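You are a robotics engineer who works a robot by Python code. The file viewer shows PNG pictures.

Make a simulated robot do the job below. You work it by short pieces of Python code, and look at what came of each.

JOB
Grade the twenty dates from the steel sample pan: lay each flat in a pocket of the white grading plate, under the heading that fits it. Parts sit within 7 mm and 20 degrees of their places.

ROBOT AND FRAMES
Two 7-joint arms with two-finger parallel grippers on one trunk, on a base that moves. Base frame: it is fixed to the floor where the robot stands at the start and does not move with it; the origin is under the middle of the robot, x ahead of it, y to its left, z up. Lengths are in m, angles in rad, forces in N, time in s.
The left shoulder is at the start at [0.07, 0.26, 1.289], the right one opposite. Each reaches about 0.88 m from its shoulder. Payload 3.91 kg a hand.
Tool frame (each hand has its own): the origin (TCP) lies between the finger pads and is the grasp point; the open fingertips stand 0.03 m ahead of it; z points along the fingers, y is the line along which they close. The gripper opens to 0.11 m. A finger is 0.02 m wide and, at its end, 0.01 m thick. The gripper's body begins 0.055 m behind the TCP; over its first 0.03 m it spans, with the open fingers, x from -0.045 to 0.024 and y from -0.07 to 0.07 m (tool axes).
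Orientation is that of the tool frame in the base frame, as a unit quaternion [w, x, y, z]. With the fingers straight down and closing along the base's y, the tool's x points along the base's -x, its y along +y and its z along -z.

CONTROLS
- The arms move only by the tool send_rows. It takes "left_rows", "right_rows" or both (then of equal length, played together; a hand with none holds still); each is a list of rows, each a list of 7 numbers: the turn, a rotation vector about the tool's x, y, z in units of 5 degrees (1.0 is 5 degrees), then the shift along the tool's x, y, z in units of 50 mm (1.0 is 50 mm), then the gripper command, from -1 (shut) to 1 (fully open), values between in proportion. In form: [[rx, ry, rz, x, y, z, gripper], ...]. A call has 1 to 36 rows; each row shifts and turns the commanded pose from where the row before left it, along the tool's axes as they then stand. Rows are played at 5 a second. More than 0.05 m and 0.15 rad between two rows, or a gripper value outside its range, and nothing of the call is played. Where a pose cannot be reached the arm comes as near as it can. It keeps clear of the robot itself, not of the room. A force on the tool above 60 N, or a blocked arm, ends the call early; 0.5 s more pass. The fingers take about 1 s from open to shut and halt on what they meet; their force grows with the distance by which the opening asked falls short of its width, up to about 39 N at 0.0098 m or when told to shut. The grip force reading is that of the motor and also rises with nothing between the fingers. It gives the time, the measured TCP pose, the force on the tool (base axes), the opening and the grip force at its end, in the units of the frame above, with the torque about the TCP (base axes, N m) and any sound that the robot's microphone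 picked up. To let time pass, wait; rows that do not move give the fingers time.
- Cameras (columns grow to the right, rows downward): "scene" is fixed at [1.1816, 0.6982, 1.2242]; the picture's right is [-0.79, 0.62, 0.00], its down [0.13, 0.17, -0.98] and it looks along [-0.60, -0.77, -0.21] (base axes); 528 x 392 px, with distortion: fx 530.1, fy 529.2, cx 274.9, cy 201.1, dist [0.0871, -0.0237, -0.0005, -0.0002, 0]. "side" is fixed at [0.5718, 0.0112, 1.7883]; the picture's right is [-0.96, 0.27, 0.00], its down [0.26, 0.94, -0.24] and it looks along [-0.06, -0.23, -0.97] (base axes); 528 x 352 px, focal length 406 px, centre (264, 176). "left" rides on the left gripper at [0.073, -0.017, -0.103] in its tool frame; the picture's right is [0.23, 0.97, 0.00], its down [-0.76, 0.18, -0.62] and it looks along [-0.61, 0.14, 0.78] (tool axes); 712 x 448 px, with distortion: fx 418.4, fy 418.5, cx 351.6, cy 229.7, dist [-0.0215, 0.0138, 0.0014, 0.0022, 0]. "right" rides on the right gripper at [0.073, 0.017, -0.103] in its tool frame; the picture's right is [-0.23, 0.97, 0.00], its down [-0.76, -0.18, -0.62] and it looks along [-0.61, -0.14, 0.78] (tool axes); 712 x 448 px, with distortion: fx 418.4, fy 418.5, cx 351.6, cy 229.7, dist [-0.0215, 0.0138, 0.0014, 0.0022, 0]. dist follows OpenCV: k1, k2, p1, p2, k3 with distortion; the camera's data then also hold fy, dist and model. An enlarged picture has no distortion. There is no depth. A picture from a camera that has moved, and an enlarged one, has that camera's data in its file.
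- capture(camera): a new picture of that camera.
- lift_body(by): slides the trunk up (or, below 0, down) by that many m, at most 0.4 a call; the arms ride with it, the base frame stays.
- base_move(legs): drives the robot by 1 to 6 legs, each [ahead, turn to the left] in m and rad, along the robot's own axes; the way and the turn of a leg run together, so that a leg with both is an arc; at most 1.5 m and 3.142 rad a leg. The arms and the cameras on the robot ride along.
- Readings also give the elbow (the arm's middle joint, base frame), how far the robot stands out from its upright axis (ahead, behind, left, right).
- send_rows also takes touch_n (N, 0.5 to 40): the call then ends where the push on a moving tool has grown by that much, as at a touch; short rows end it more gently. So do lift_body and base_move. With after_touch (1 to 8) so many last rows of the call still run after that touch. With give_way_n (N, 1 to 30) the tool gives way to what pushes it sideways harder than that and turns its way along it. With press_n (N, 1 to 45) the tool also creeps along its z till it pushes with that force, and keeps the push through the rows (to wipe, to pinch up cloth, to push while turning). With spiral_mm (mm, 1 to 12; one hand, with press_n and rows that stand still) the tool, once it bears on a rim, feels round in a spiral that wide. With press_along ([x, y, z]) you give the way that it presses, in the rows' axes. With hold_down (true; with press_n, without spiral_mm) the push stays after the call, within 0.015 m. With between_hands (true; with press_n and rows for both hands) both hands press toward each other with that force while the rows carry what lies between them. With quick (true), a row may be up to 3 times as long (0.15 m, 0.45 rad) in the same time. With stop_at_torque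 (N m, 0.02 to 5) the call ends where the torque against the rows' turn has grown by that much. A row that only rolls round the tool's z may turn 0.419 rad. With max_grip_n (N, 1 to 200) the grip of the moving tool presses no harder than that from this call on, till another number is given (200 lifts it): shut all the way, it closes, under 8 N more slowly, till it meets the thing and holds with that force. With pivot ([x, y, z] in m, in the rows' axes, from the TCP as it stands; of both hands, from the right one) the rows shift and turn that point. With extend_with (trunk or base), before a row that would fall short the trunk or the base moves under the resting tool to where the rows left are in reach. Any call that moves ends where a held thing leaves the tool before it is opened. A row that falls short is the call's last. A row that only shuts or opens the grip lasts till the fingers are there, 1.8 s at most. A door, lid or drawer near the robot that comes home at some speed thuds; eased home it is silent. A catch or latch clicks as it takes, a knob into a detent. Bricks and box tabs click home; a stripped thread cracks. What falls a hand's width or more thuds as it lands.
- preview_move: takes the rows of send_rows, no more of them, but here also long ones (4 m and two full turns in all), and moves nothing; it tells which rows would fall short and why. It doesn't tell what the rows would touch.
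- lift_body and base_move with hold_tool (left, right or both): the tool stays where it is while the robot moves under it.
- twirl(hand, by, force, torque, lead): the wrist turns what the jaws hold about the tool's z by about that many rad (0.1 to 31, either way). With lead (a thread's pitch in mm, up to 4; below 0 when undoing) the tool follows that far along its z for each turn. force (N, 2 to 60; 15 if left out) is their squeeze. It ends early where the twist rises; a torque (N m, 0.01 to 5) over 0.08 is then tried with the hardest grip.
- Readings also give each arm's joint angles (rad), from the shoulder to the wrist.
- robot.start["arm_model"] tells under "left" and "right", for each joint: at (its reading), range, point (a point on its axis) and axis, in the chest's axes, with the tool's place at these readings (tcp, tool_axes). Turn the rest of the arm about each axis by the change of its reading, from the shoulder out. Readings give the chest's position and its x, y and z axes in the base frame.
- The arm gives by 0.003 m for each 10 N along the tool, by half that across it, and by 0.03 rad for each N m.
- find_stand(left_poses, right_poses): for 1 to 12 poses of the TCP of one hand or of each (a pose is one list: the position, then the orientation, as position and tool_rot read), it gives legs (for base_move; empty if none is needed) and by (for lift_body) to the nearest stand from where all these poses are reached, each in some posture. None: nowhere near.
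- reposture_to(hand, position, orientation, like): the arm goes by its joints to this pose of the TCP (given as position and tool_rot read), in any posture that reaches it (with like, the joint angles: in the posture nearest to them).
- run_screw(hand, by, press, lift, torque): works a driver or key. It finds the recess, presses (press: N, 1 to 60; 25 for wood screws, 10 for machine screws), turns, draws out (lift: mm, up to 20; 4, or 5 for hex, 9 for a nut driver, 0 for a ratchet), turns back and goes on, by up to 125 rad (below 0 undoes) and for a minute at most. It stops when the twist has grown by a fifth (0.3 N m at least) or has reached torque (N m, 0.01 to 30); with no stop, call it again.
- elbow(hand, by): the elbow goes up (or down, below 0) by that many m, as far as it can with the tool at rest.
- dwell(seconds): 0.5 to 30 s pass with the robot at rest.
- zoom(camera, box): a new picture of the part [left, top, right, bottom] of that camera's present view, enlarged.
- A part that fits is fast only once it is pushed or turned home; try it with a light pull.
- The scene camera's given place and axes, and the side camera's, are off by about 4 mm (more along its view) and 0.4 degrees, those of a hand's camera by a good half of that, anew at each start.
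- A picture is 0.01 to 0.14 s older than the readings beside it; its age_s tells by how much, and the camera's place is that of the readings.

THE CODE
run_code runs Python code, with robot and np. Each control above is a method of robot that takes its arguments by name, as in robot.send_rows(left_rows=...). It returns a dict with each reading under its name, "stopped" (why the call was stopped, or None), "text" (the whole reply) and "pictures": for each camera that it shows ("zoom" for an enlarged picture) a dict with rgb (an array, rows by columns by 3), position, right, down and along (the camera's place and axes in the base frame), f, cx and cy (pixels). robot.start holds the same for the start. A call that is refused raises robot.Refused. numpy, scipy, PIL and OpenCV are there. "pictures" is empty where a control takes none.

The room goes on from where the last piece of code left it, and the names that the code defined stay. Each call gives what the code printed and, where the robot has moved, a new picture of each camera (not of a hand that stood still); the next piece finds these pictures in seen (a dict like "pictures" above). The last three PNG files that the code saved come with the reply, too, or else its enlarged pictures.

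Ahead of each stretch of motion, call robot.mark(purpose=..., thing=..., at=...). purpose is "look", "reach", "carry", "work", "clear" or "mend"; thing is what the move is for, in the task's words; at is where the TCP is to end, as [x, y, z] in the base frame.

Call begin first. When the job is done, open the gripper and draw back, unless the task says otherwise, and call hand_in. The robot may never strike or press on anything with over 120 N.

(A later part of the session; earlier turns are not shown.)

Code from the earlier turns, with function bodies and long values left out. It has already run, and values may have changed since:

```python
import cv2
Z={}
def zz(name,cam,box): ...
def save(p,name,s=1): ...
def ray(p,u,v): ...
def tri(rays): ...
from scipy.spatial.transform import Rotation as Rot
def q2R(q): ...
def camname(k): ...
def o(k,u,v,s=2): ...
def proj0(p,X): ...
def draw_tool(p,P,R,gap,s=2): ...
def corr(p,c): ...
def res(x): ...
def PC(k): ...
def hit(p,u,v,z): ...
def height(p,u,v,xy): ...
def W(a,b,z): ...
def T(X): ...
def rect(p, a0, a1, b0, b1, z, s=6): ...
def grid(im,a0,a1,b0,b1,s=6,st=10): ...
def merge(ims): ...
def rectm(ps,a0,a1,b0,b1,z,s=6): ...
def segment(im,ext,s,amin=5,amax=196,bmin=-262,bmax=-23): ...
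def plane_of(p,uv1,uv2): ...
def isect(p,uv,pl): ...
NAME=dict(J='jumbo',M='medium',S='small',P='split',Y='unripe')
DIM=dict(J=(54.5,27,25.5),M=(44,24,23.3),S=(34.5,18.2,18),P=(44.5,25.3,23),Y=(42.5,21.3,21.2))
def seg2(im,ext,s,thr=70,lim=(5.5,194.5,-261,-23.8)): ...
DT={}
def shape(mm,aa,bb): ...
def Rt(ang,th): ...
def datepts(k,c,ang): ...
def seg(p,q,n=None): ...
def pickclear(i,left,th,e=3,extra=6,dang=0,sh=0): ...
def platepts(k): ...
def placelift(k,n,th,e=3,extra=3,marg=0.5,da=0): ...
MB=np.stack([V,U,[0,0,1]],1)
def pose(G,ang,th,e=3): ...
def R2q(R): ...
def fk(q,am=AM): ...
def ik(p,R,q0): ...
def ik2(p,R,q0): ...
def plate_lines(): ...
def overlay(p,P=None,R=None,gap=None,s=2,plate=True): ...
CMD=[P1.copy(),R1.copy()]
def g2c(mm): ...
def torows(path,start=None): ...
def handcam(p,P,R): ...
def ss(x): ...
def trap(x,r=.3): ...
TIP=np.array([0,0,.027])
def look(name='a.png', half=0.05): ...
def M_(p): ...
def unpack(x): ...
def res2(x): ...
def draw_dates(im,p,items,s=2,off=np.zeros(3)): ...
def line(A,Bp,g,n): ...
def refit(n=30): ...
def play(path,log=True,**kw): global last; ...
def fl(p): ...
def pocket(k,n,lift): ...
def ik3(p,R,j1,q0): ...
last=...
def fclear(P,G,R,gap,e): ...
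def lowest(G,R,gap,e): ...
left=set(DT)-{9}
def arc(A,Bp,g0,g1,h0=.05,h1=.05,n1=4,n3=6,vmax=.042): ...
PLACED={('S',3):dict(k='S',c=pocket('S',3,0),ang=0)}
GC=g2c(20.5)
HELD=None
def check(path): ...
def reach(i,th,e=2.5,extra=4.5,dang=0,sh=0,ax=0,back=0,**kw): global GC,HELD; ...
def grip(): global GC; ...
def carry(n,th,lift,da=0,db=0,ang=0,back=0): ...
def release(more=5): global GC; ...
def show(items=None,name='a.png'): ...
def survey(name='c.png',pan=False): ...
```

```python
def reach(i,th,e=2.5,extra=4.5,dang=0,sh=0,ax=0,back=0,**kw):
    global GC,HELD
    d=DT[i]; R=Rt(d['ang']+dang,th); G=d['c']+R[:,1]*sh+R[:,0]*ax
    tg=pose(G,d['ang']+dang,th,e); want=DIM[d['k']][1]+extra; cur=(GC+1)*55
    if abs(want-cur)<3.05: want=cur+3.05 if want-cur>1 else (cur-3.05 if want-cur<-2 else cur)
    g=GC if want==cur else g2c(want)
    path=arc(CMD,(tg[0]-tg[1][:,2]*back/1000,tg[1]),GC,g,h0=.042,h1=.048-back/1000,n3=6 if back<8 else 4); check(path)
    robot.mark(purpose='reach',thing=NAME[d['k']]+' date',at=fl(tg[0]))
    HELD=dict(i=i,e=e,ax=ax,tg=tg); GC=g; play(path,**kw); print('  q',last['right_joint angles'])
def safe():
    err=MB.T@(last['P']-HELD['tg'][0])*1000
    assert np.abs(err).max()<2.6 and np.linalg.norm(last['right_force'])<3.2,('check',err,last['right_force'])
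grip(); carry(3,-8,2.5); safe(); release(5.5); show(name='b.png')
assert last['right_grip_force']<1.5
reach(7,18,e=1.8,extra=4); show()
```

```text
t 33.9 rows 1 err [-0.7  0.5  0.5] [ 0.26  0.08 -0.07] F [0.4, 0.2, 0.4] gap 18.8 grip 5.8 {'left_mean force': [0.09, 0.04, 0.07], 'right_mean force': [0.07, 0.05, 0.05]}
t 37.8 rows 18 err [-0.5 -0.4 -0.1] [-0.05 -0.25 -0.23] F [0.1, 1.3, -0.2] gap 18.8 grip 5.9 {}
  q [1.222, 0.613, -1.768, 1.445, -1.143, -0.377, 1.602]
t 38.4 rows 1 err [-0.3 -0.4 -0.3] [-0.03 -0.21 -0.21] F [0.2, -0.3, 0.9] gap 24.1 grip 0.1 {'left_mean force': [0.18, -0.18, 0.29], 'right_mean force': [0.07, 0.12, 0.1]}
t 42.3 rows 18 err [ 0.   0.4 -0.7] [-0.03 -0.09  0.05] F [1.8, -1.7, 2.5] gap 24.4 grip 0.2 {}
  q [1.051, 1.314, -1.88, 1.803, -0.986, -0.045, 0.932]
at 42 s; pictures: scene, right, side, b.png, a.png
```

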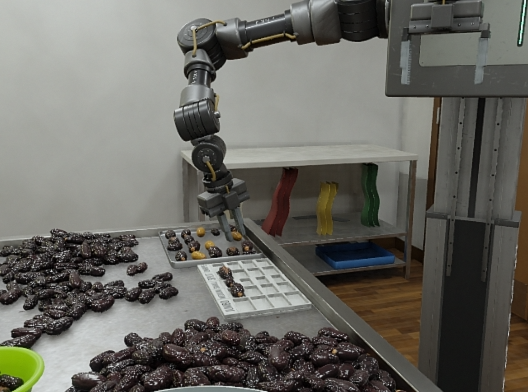

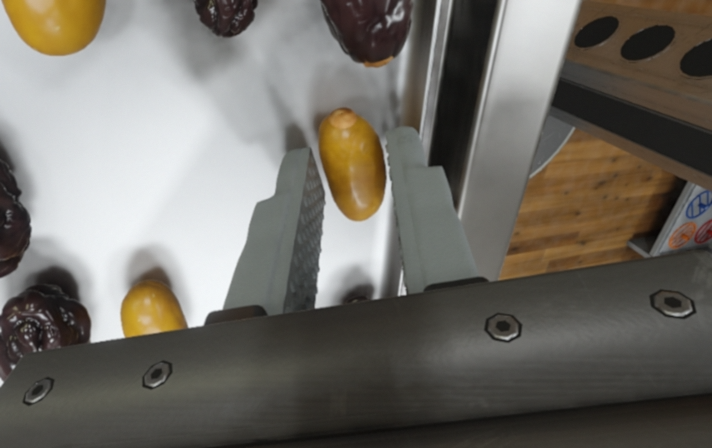

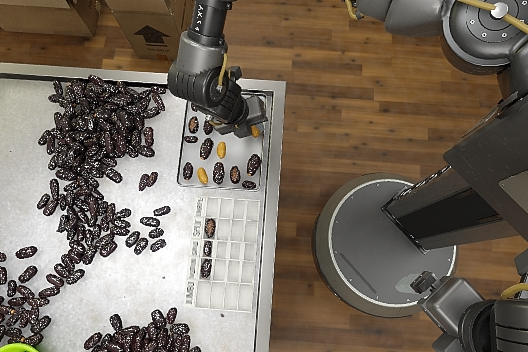

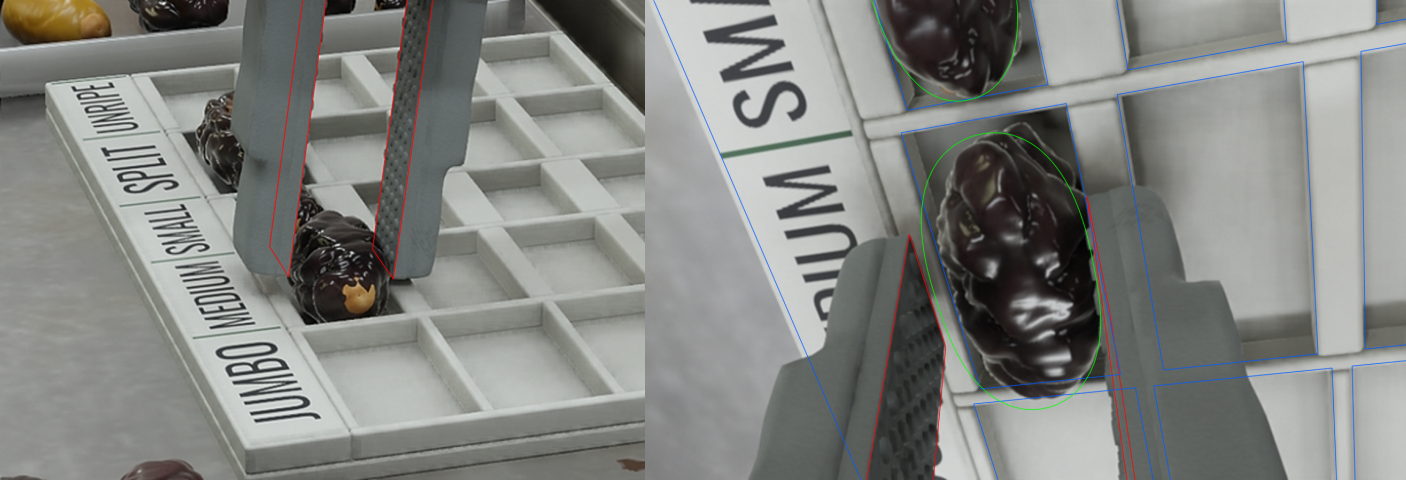

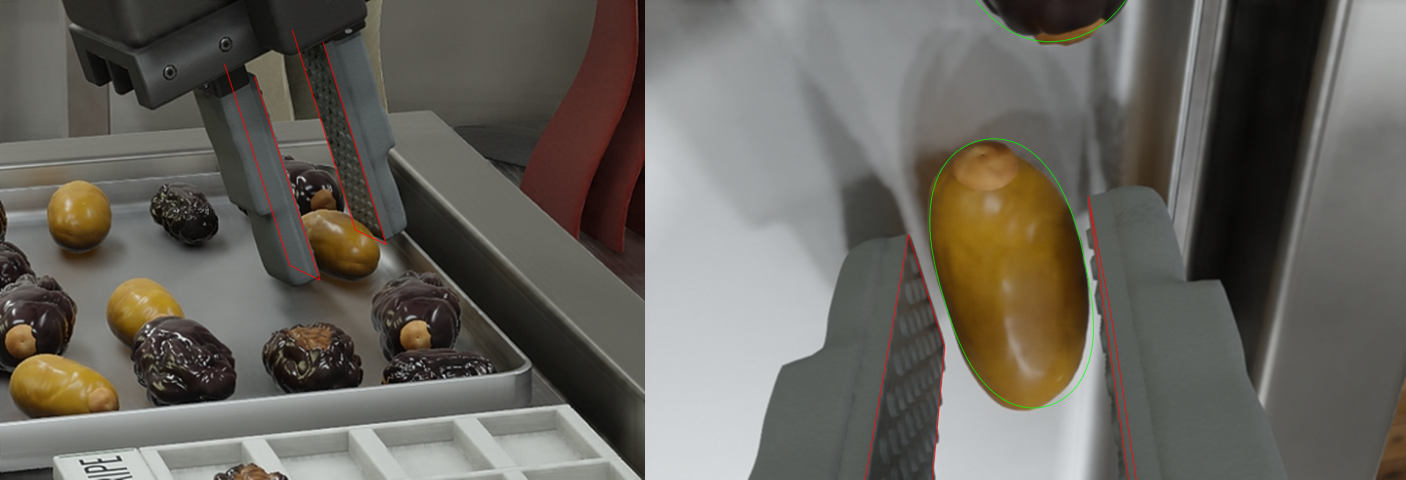

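```python
grip(); carry(3,3,1.5); safe(); show([dict(k='Y',c=HELD['G'],ang=0)],name='b.png'); release(5.5)
assert last['right_grip_force']<1.5
reach(8,-18,e=1.5,extra=2.5); show(); survey();
```

```text
t 43.1 rows 1 err [-0.3  0.5 -0.8] [ 0.02 -0.03  0.04] F [0.8, 0.4, 0.1] gap 20.4 grip 5.7 {'left_mean force': [-0.19, 0.13, 0.14], 'right_mean force': [0.2, -0.12, 0.36]}
t 46.0 rows 13 err [-0.7 -0.5 -0.1] [ 0.07  0.03 -0.01] F [0.0, -0.7, -0.4] gap 20.4 grip 5.8 {}
  q [1.168, 0.96, -1.758, 1.621, -1.068, -0.199, 1.405]
t 46.6 rows 1 err [-0.5 -0.1 -0.4] [ 0.08  0.04 -0.01] F [-0.4, 0.3, 0.2] gap 25.3 grip 0.0 {'left_mean force': [-0.1, 0.63, -0.05], 'right_mean force': [-0.27, 0.12, -0.13]}
t 49.6 rows 13 err [-0.1 -0.1 -0.1] [ 0.25 -0.06 -0.14] F [-0.4, -0.4, -1.2] gap 25.3 grip 0.0 {}
  q [0.948, 1.419, -1.873, 1.894, -0.525, -0.618, 1.045]
at 50 s; pictures: scene, right, side, b.png, a.png, c.png
```

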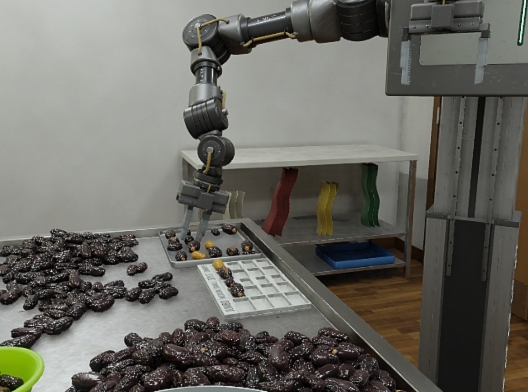

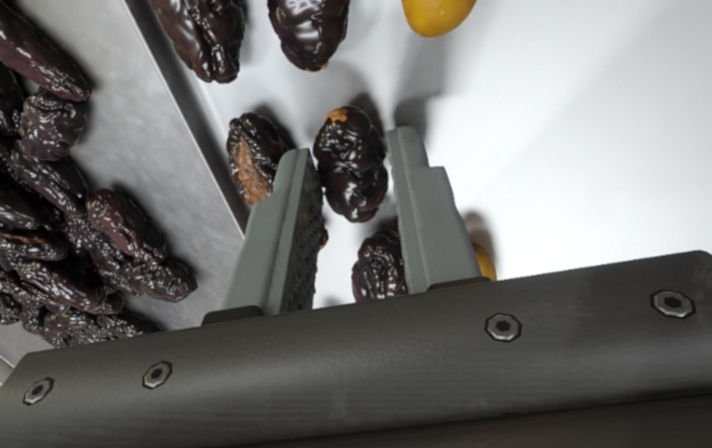

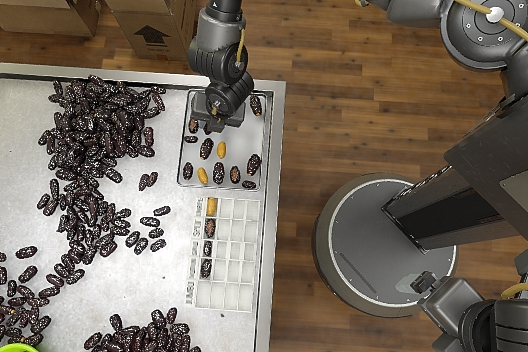

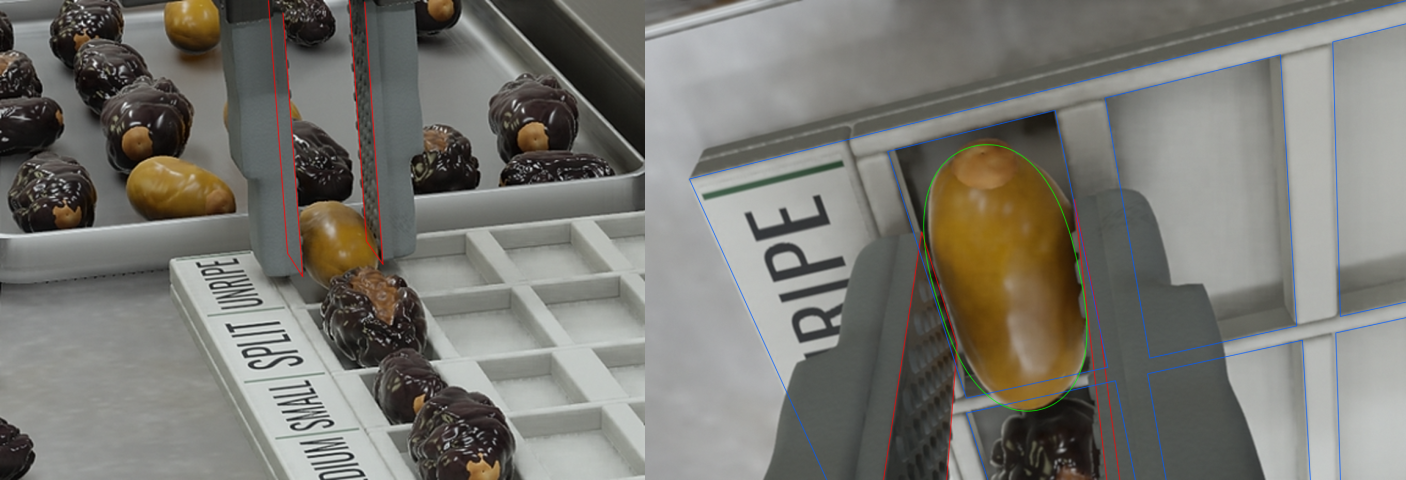

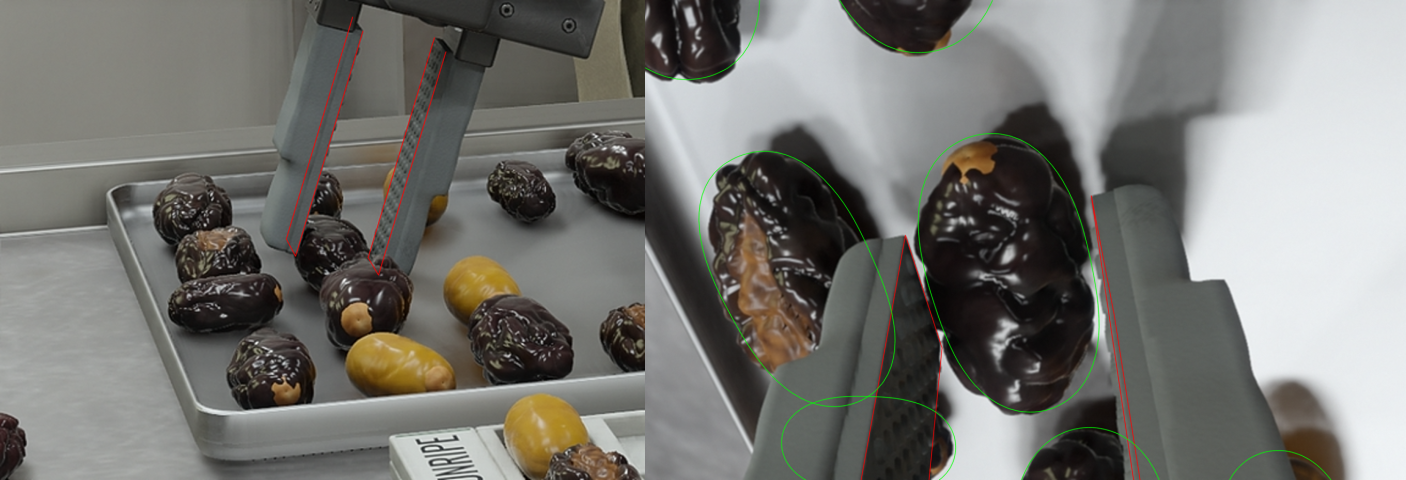

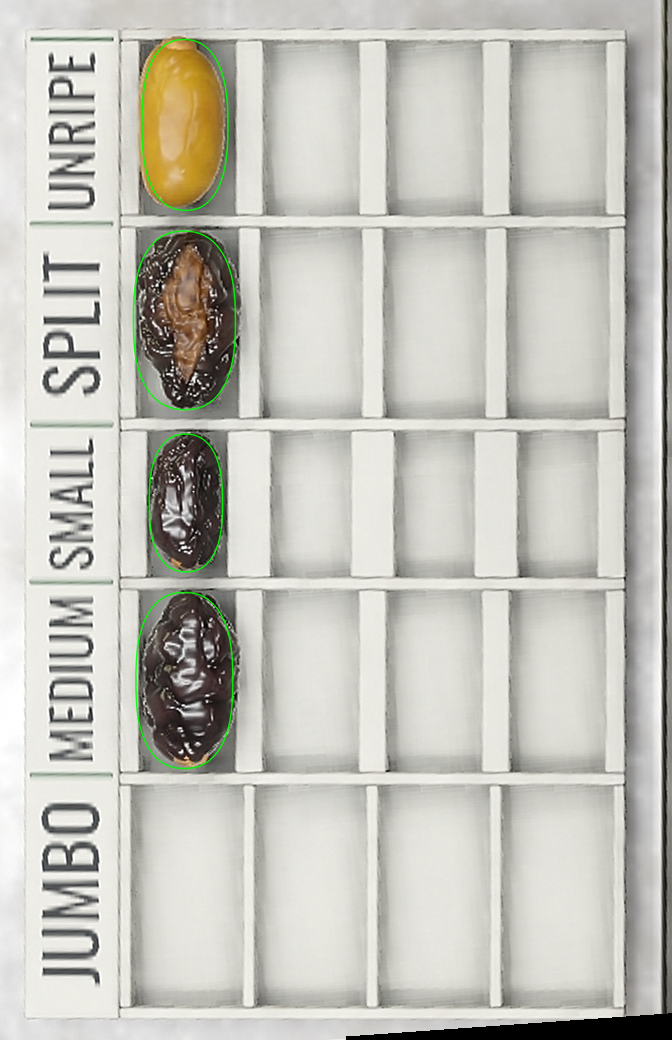

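```python
grip(); carry(2,-18,4.8,da=-.5); safe(); show([dict(k='M',c=HELD['G'],ang=0)],name='b.png'); release(5.5); show()
```

```text
t 50.6 rows 1 err [-0.1  0.7  0.5] [ 0.23  0.11 -0.06] F [-0.1, -1.1, 0.2] gap 19.3 grip 6.6 {'left_mean force': [-0.05, 0.04, 0.0], 'right_mean force': [0.14, -0.22, 0.02]}
t 54.6 rows 18 err [ 0.7 -1.2  0. ] [-0.07  0.28  0.08] F [0.4, -0.2, 0.3] gap 19.3 grip 6.8 {}
  q [1.309, 0.522, -1.995, 1.637, -1.138, -0.553, 1.922]
t 55.3 rows 1 err [ 0.  -0.7  0.3] [-0.17 -0.11 -0.02] F [-0.7, -0.5, -0.9] gap 24.5 grip 0.1 {'left_mean force': [-0.15, 0.2, 0.11], 'right_mean force': [0.11, -0.24, 0.2]}
at 55 s; pictures: scene, right, side, b.png, a.png
```

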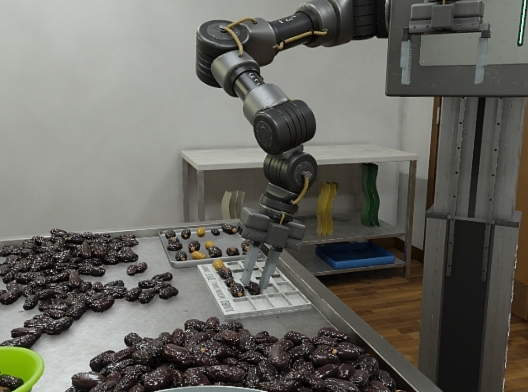

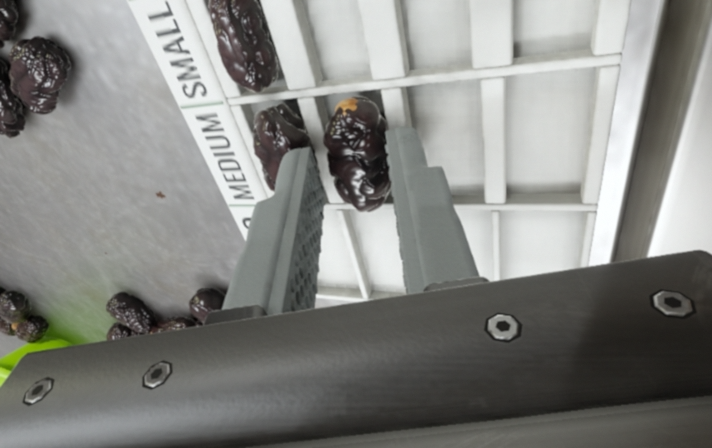

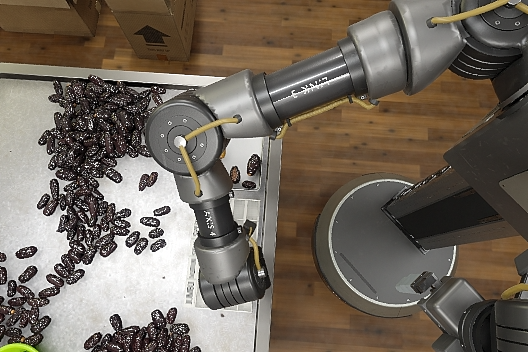

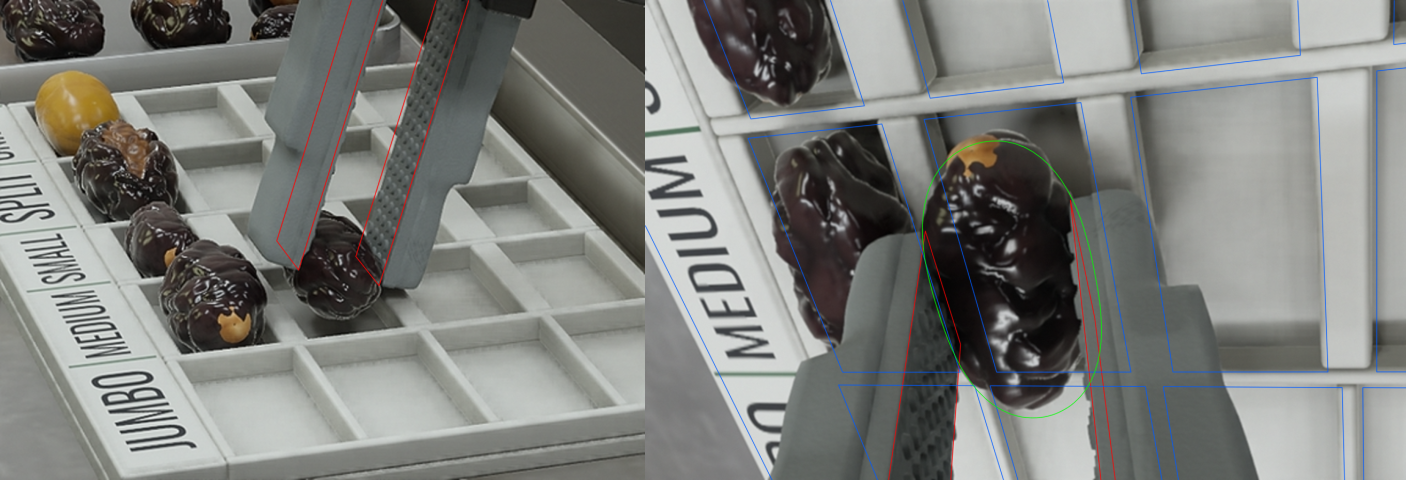

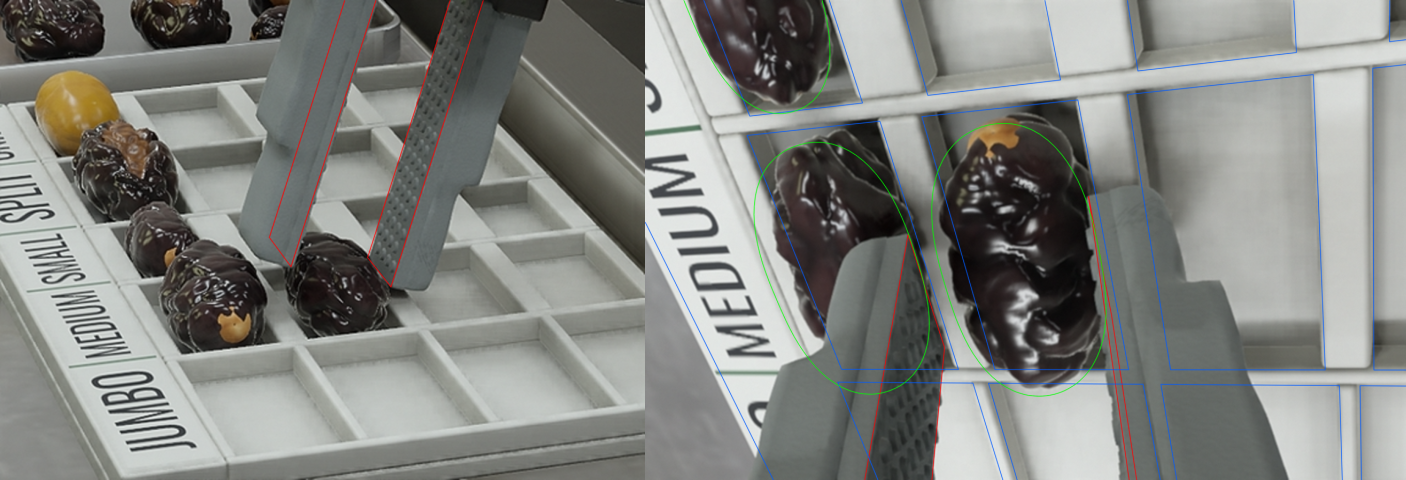

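```python
reach(5,-19,e=1.2,extra=2.6); show(); survey();
```

```text
t 59.2 rows 18 err [-0.6 -0.4  0.3] [-0.24 -0.05  0.22] F [0.4, 0.4, 0.8] gap 28.6 grip 0.1 {}
  q [1.15, 1.401, -2.079, 1.796, -0.473, -0.525, 0.937]
at 59 s; pictures: scene, right, side, a.png, c.png
```

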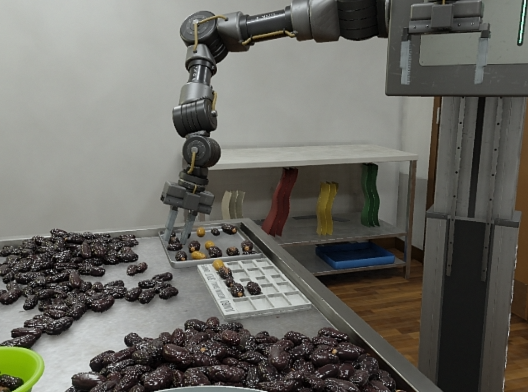

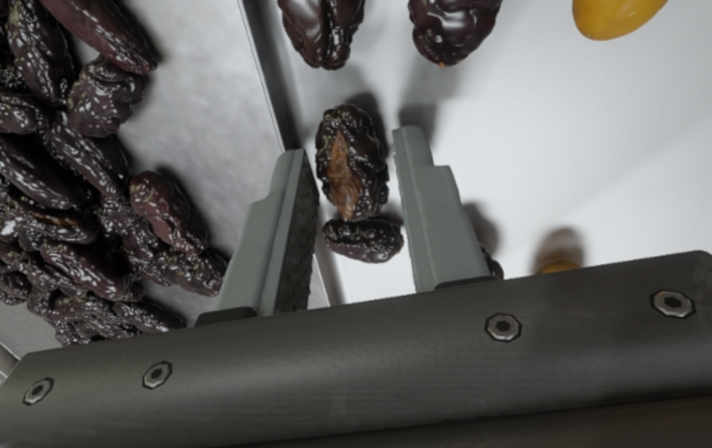

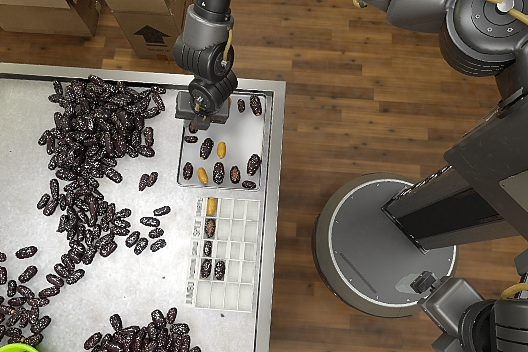

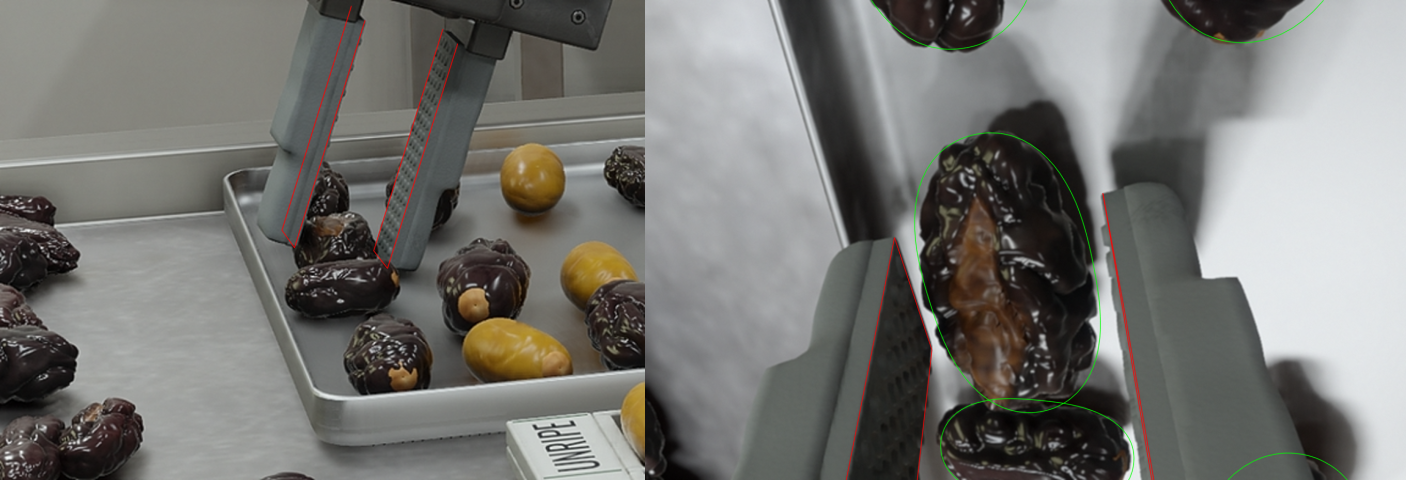

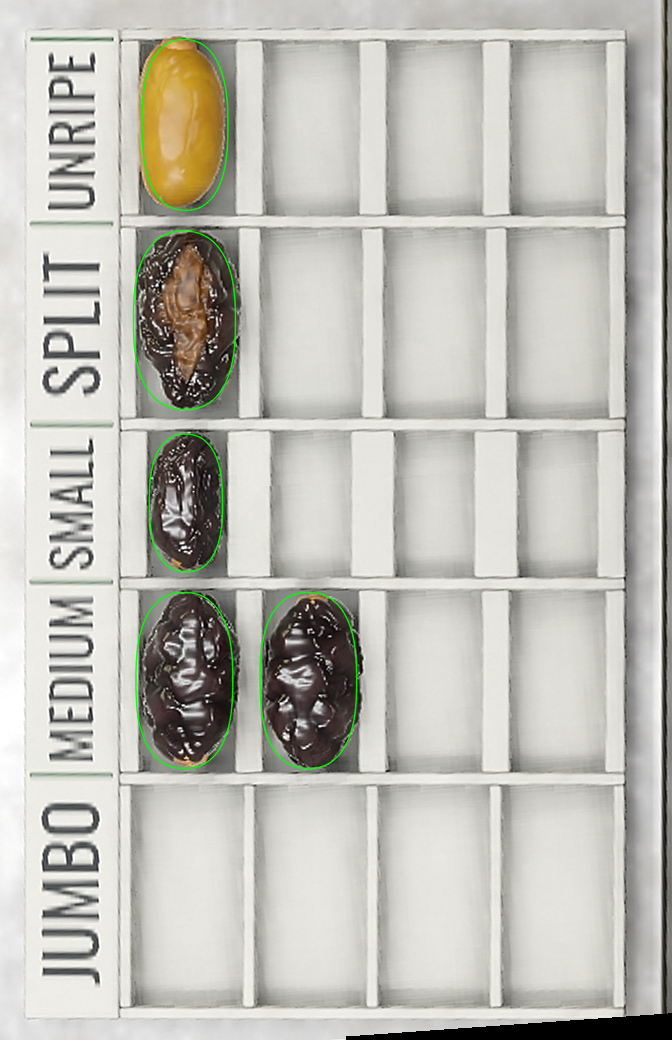

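```python
grip(); carry(2,-19,4.6,da=-.3,db=.5); safe(); release(5.8); show(name='b.png')
assert last['right_grip_force']<1.5
reach(10,0,e=2,extra=8); show(); survey();
```

```text
t 60.0 rows 1 err [-0.8 -0.1  0.4] [-0.21  0.05  0.13] F [-0.3, 0.2, 0.1] gap 21.0 grip 5.5 {'left_mean force': [-0.13, -0.29, 0.17], 'right_mean force': [0.08, -0.14, -0.14]}
t 63.7 rows 16 err [-0.3  0.5  0.3] [ 0.01 -0.02  0.2 ] F [-0.5, 0.2, -1.9] gap 20.9 grip 5.1 {}
  q [1.267, 0.733, -2.009, 1.868, -1.126, -0.71, 1.918]
t 64.3 rows 1 err [0.2 0.3 0. ] [ 0.01 -0.01  0.19] F [-0.6, 0.4, -0.1] gap 26.9 grip 0.1 {'left_mean force': [-0.18, -0.25, 0.05], 'right_mean force': [-0.01, 0.0, 0.08]}
t 69.0 rows 22 err [-0.6  0.4  0.7] [-0.12 -0.09 -0.06] F [-0.6, -0.4, 0.0] gap 26.9 grip 0.0 {}
  q [1.136, 1.255, -1.859, 1.529, -0.862, -0.106, 2.637]
at 69 s; pictures: scene, right, side, b.png, a.png, c.png
```

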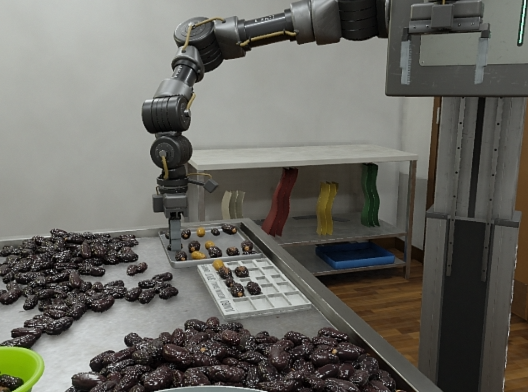

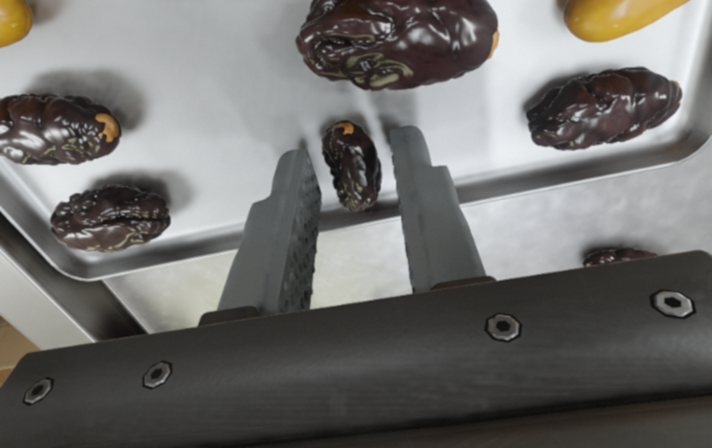

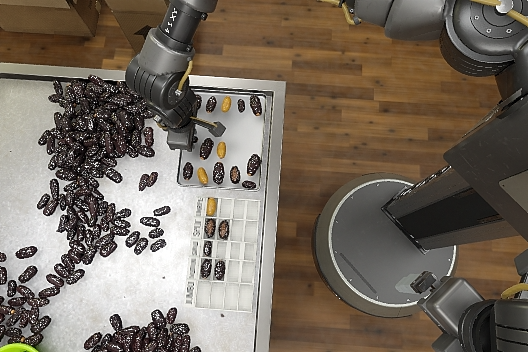

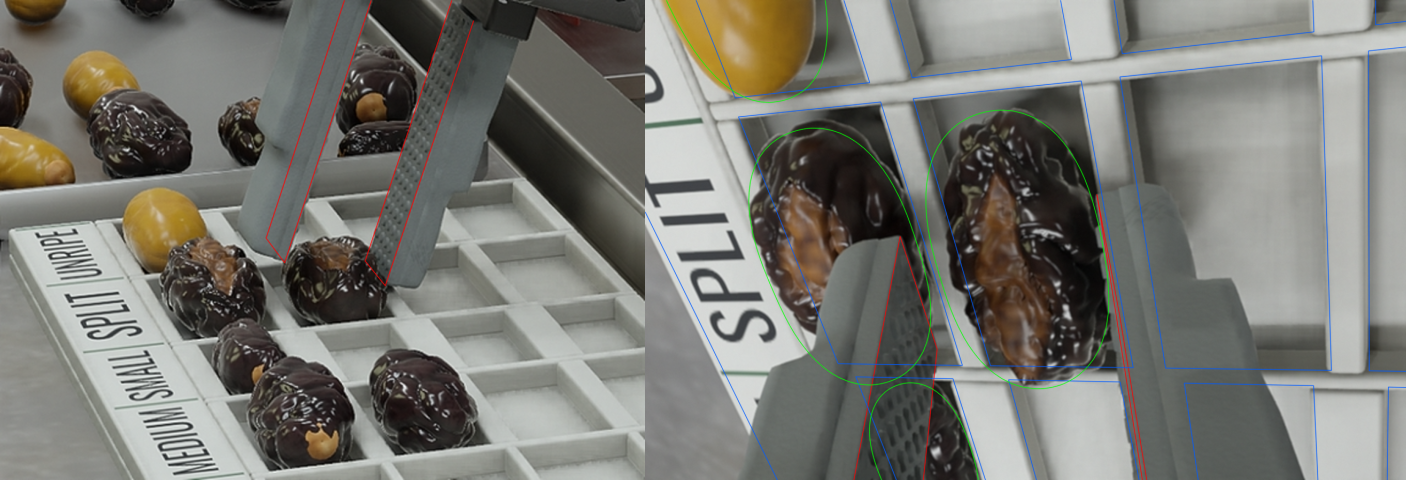

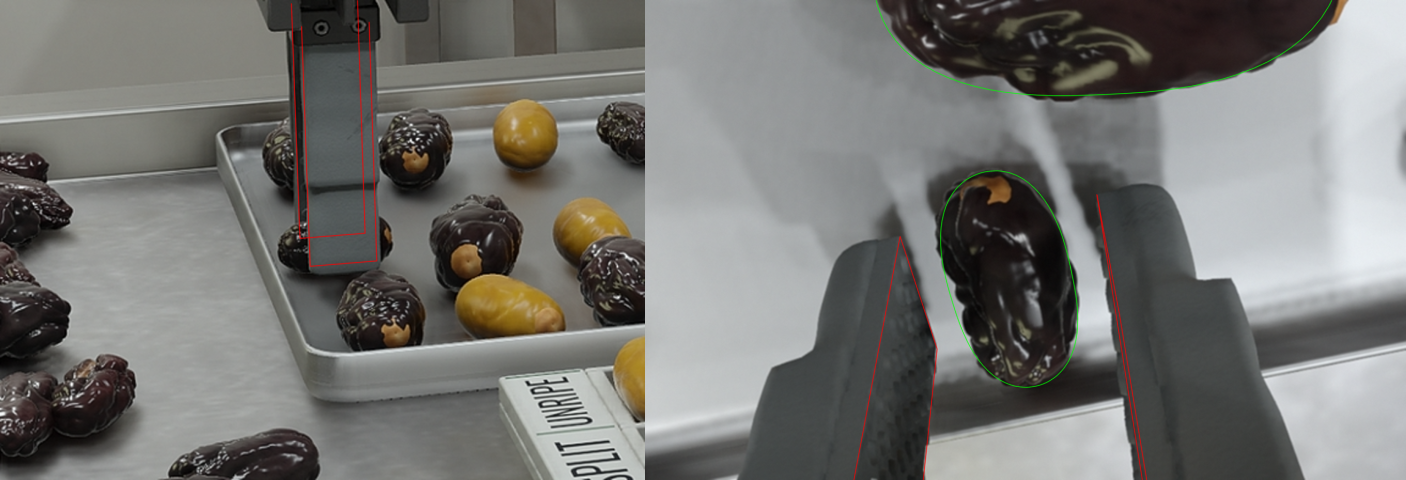

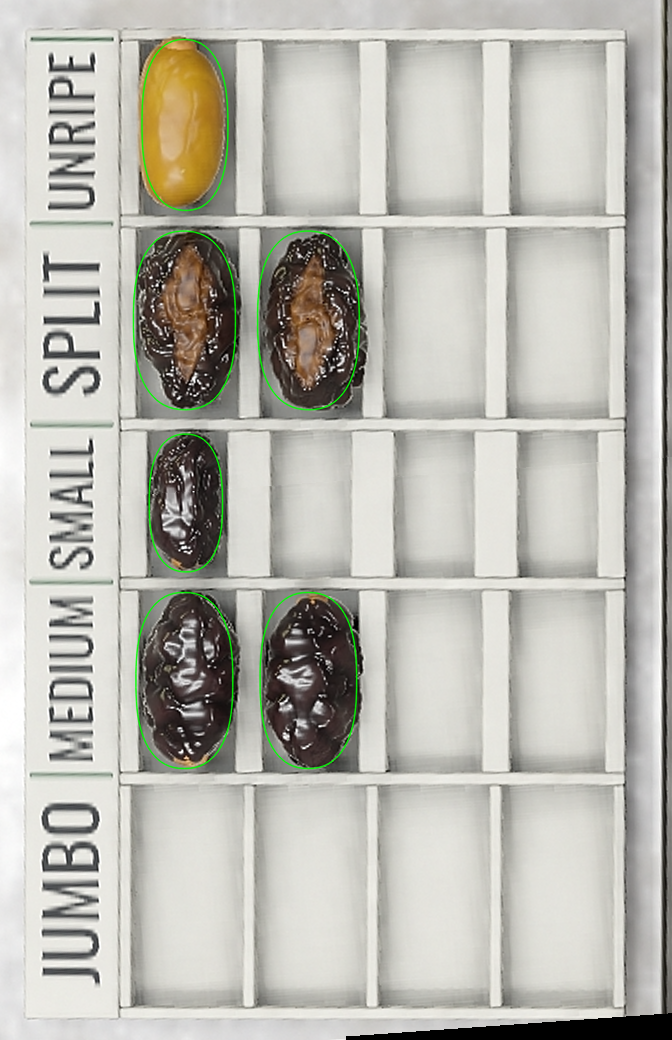

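```python
grip(); carry(2,-5,2.5); safe(); release(5.5); show(name='b.png')
assert last['right_grip_force']<1.5
l2=set(left)
for i in [11,13,14,17,19,1,0,4,3,2,15,18,16]:
    ths=np.arange(-24,28,3); c=[pickclear(i,l2,th,e=1.3,extra=3) for th in ths]
    print(i,DT[i]['k'],'best',ths[np.argmax(c)],round(max(c),1),' '.join('%d:%.1f'%x for x in zip(ths,c) if x[1]>0)); l2.remove(i)
assert pickclear(11,left,18,e=1.5,extra=3.5)>1
reach(11,18,e=1.5,extra=3.5); show(); survey();
```

```text
t 70.5 rows 1 err [0.8 0.4 1.3] [-0.08 -0.11 -0.09] F [-0.8, 0.4, 0.8] gap 14.5 grip 10.1 {'left_mean force': [0.19, 0.18, 0.3], 'right_mean force': [-0.04, -0.17, 0.73]}
t 75.1 rows 22 err [-0.4 -0.9  0.7] [-0.1   0.04 -0.05] F [-0.2, 0.3, 0.0] gap 14.4 grip 8.8 {}
  q [1.293, 0.696, -1.951, 1.649, -1.04, -0.337, 1.716]
t 75.7 rows 1 err [-0.1 -0.8  0.4] [-0.06  0.08 -0.1 ] F [-0.4, -0.1, -0.3] gap 19.3 grip 0.0 {'left_mean force': [0.17, -0.09, -0.34], 'right_mean force': [0.53, 0.04, 0.24]}
11 J best 21 2.1 15:0.6 18:1.7 21:2.1 24:0.9
13 Y best 0 9.3 -24:0.1 -21:1.2 -18:2.3 -15:3.4 -12:4.6 -9:5.7 -6:6.9 -3:8.1 0:9.3 3:8.1 6:6.9 9:5.7 12:4.6 15:3.4 18:2.3 21:1.2 24:0.1
14 J best 18 2.9 9:0.2 12:1.1 15:2.0 18:2.9 21:2.2 24:1.0
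17 P best -21 1.2 -24:0.2 -21:1.2 -18:0.3
19 S best 24 -0.9 
1 Y best -12 1.4 -21:0.1 -18:0.6 -15:1.1 -12:1.4 -9:1.2 -6:0.8 -3:0.7 0:0.7 3:0.6 6:0.4 9:0.1
0 J best 3 -1.3 
4 S best 0 7.7 -21:0.1 -18:1.2 -15:2.2 -12:3.3 -9:4.4 -6:5.5 -3:6.6 0:7.7 3:6.6 6:5.5 9:4.4 12:3.3 15:2.2 18:1.2 21:0.1
3 M best -18 2.0 -24:0.6 -21:1.7 -18:2.0 -15:1.1 -12:0.3
2 P best -18 2.6 -24:0.2 -21:1.3 -18:2.6 -15:2.3 -12:1.1
15 J best -18 3.4 -24:0.9 -21:2.1 -18:3.4 -15:2.9 -12:1.9 -9:1.0 -6:0.3
18 Y best -21 1.1 -24:0.1 -21:1.1 -18:0.4
16 M best -18 2.9 -24:0.6 -21:1.7 -18:2.9 -15:2.5 -12:1.3 -9:0.1
t 79.0 rows 15 err [-1.8  0.   2.3] [-0.02  0.05 -0.08] F [0.2, -0.8, 0.2] gap 31.5 grip 0.0 {}
  q [1.248, 1.168, -2.026, 1.391, -0.913, 0.295, 1.23]
at 79 s; pictures: scene, right, side, b.png, a.png, c.png
```

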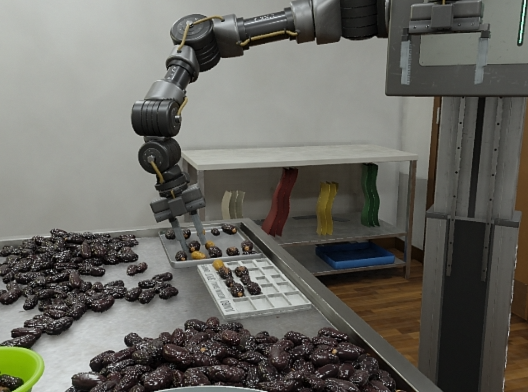

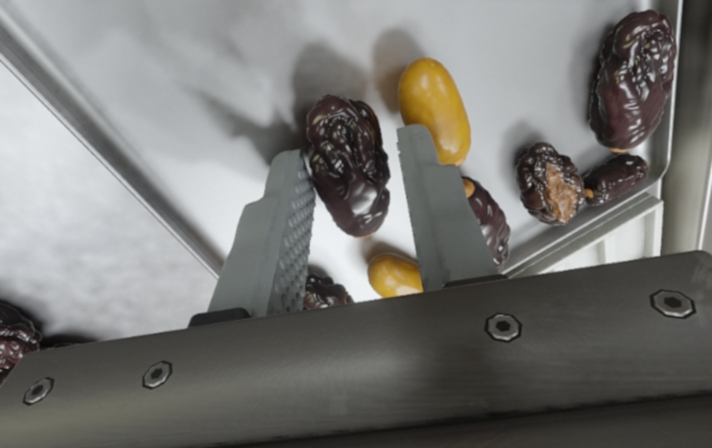

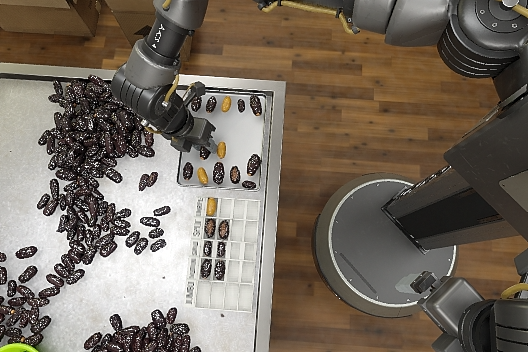

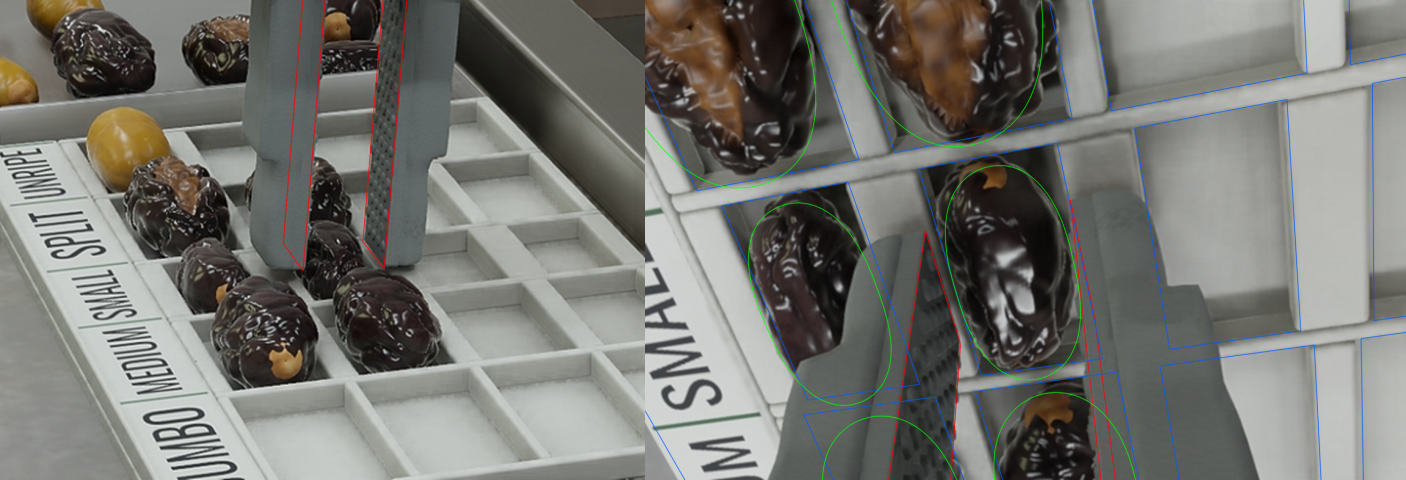

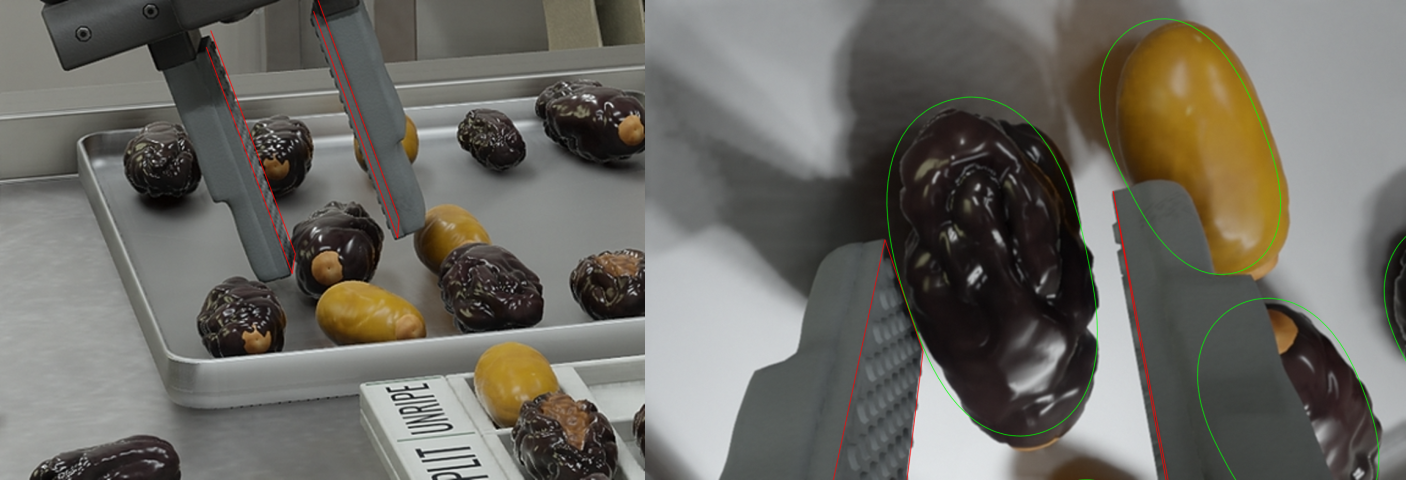

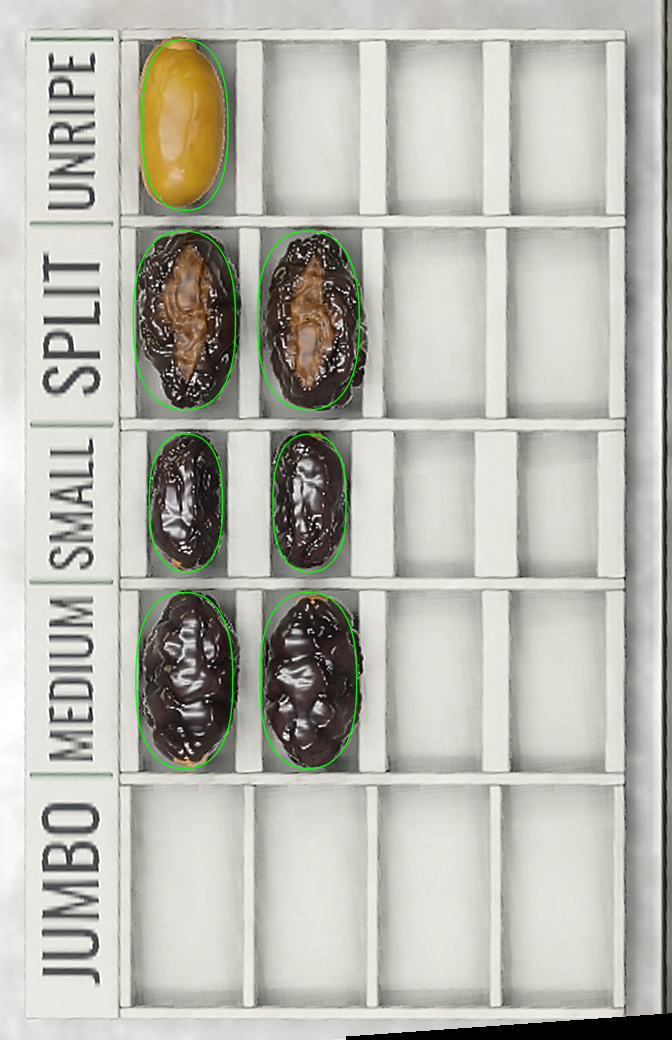

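```python
def grip(fix=None):
    global GC
    p=CMD[0] if fix is None else CMD[0]+MB@np.array(fix)/1000
    play(([] if fix is None else [(p,CMD[1],GC)])+[(p,CMD[1],-1)],log=False); GC=-1; w=DIM[DT[HELD['i']]['k']][1]
    assert w-7.5<last['right_finger_gap']*1000<w+2,'odd grip'
    print('  vs target',(MB.T@(last['P']-HELD['tg'][0])*1000).round(1)); left.discard(HELD['i'])
grip([.6,.5,-1.8]); carry(0,11,2); show([dict(k='J',c=HELD['G'],ang=0)])
```

```text
t 80.1 rows 2 err [ 0.4 -0.3  0.4] [-0.   -0.    0.03] F [0.7, 0.3, 1.3] gap 23.3 grip 5.8 {}
  vs target [ 0.9  0.2 -1.3]
t 84.3 rows 19 err [-1.1  0.7  0.3] [ 0.06 -0.2  -0.13] F [-0.7, -0.1, -0.1] gap 23.3 grip 5.6 {}
  q [1.302, 0.454, -1.916, 1.36, -1.045, 0.044, 1.7]
at 84 s; pictures: scene, right, side, a.png
```

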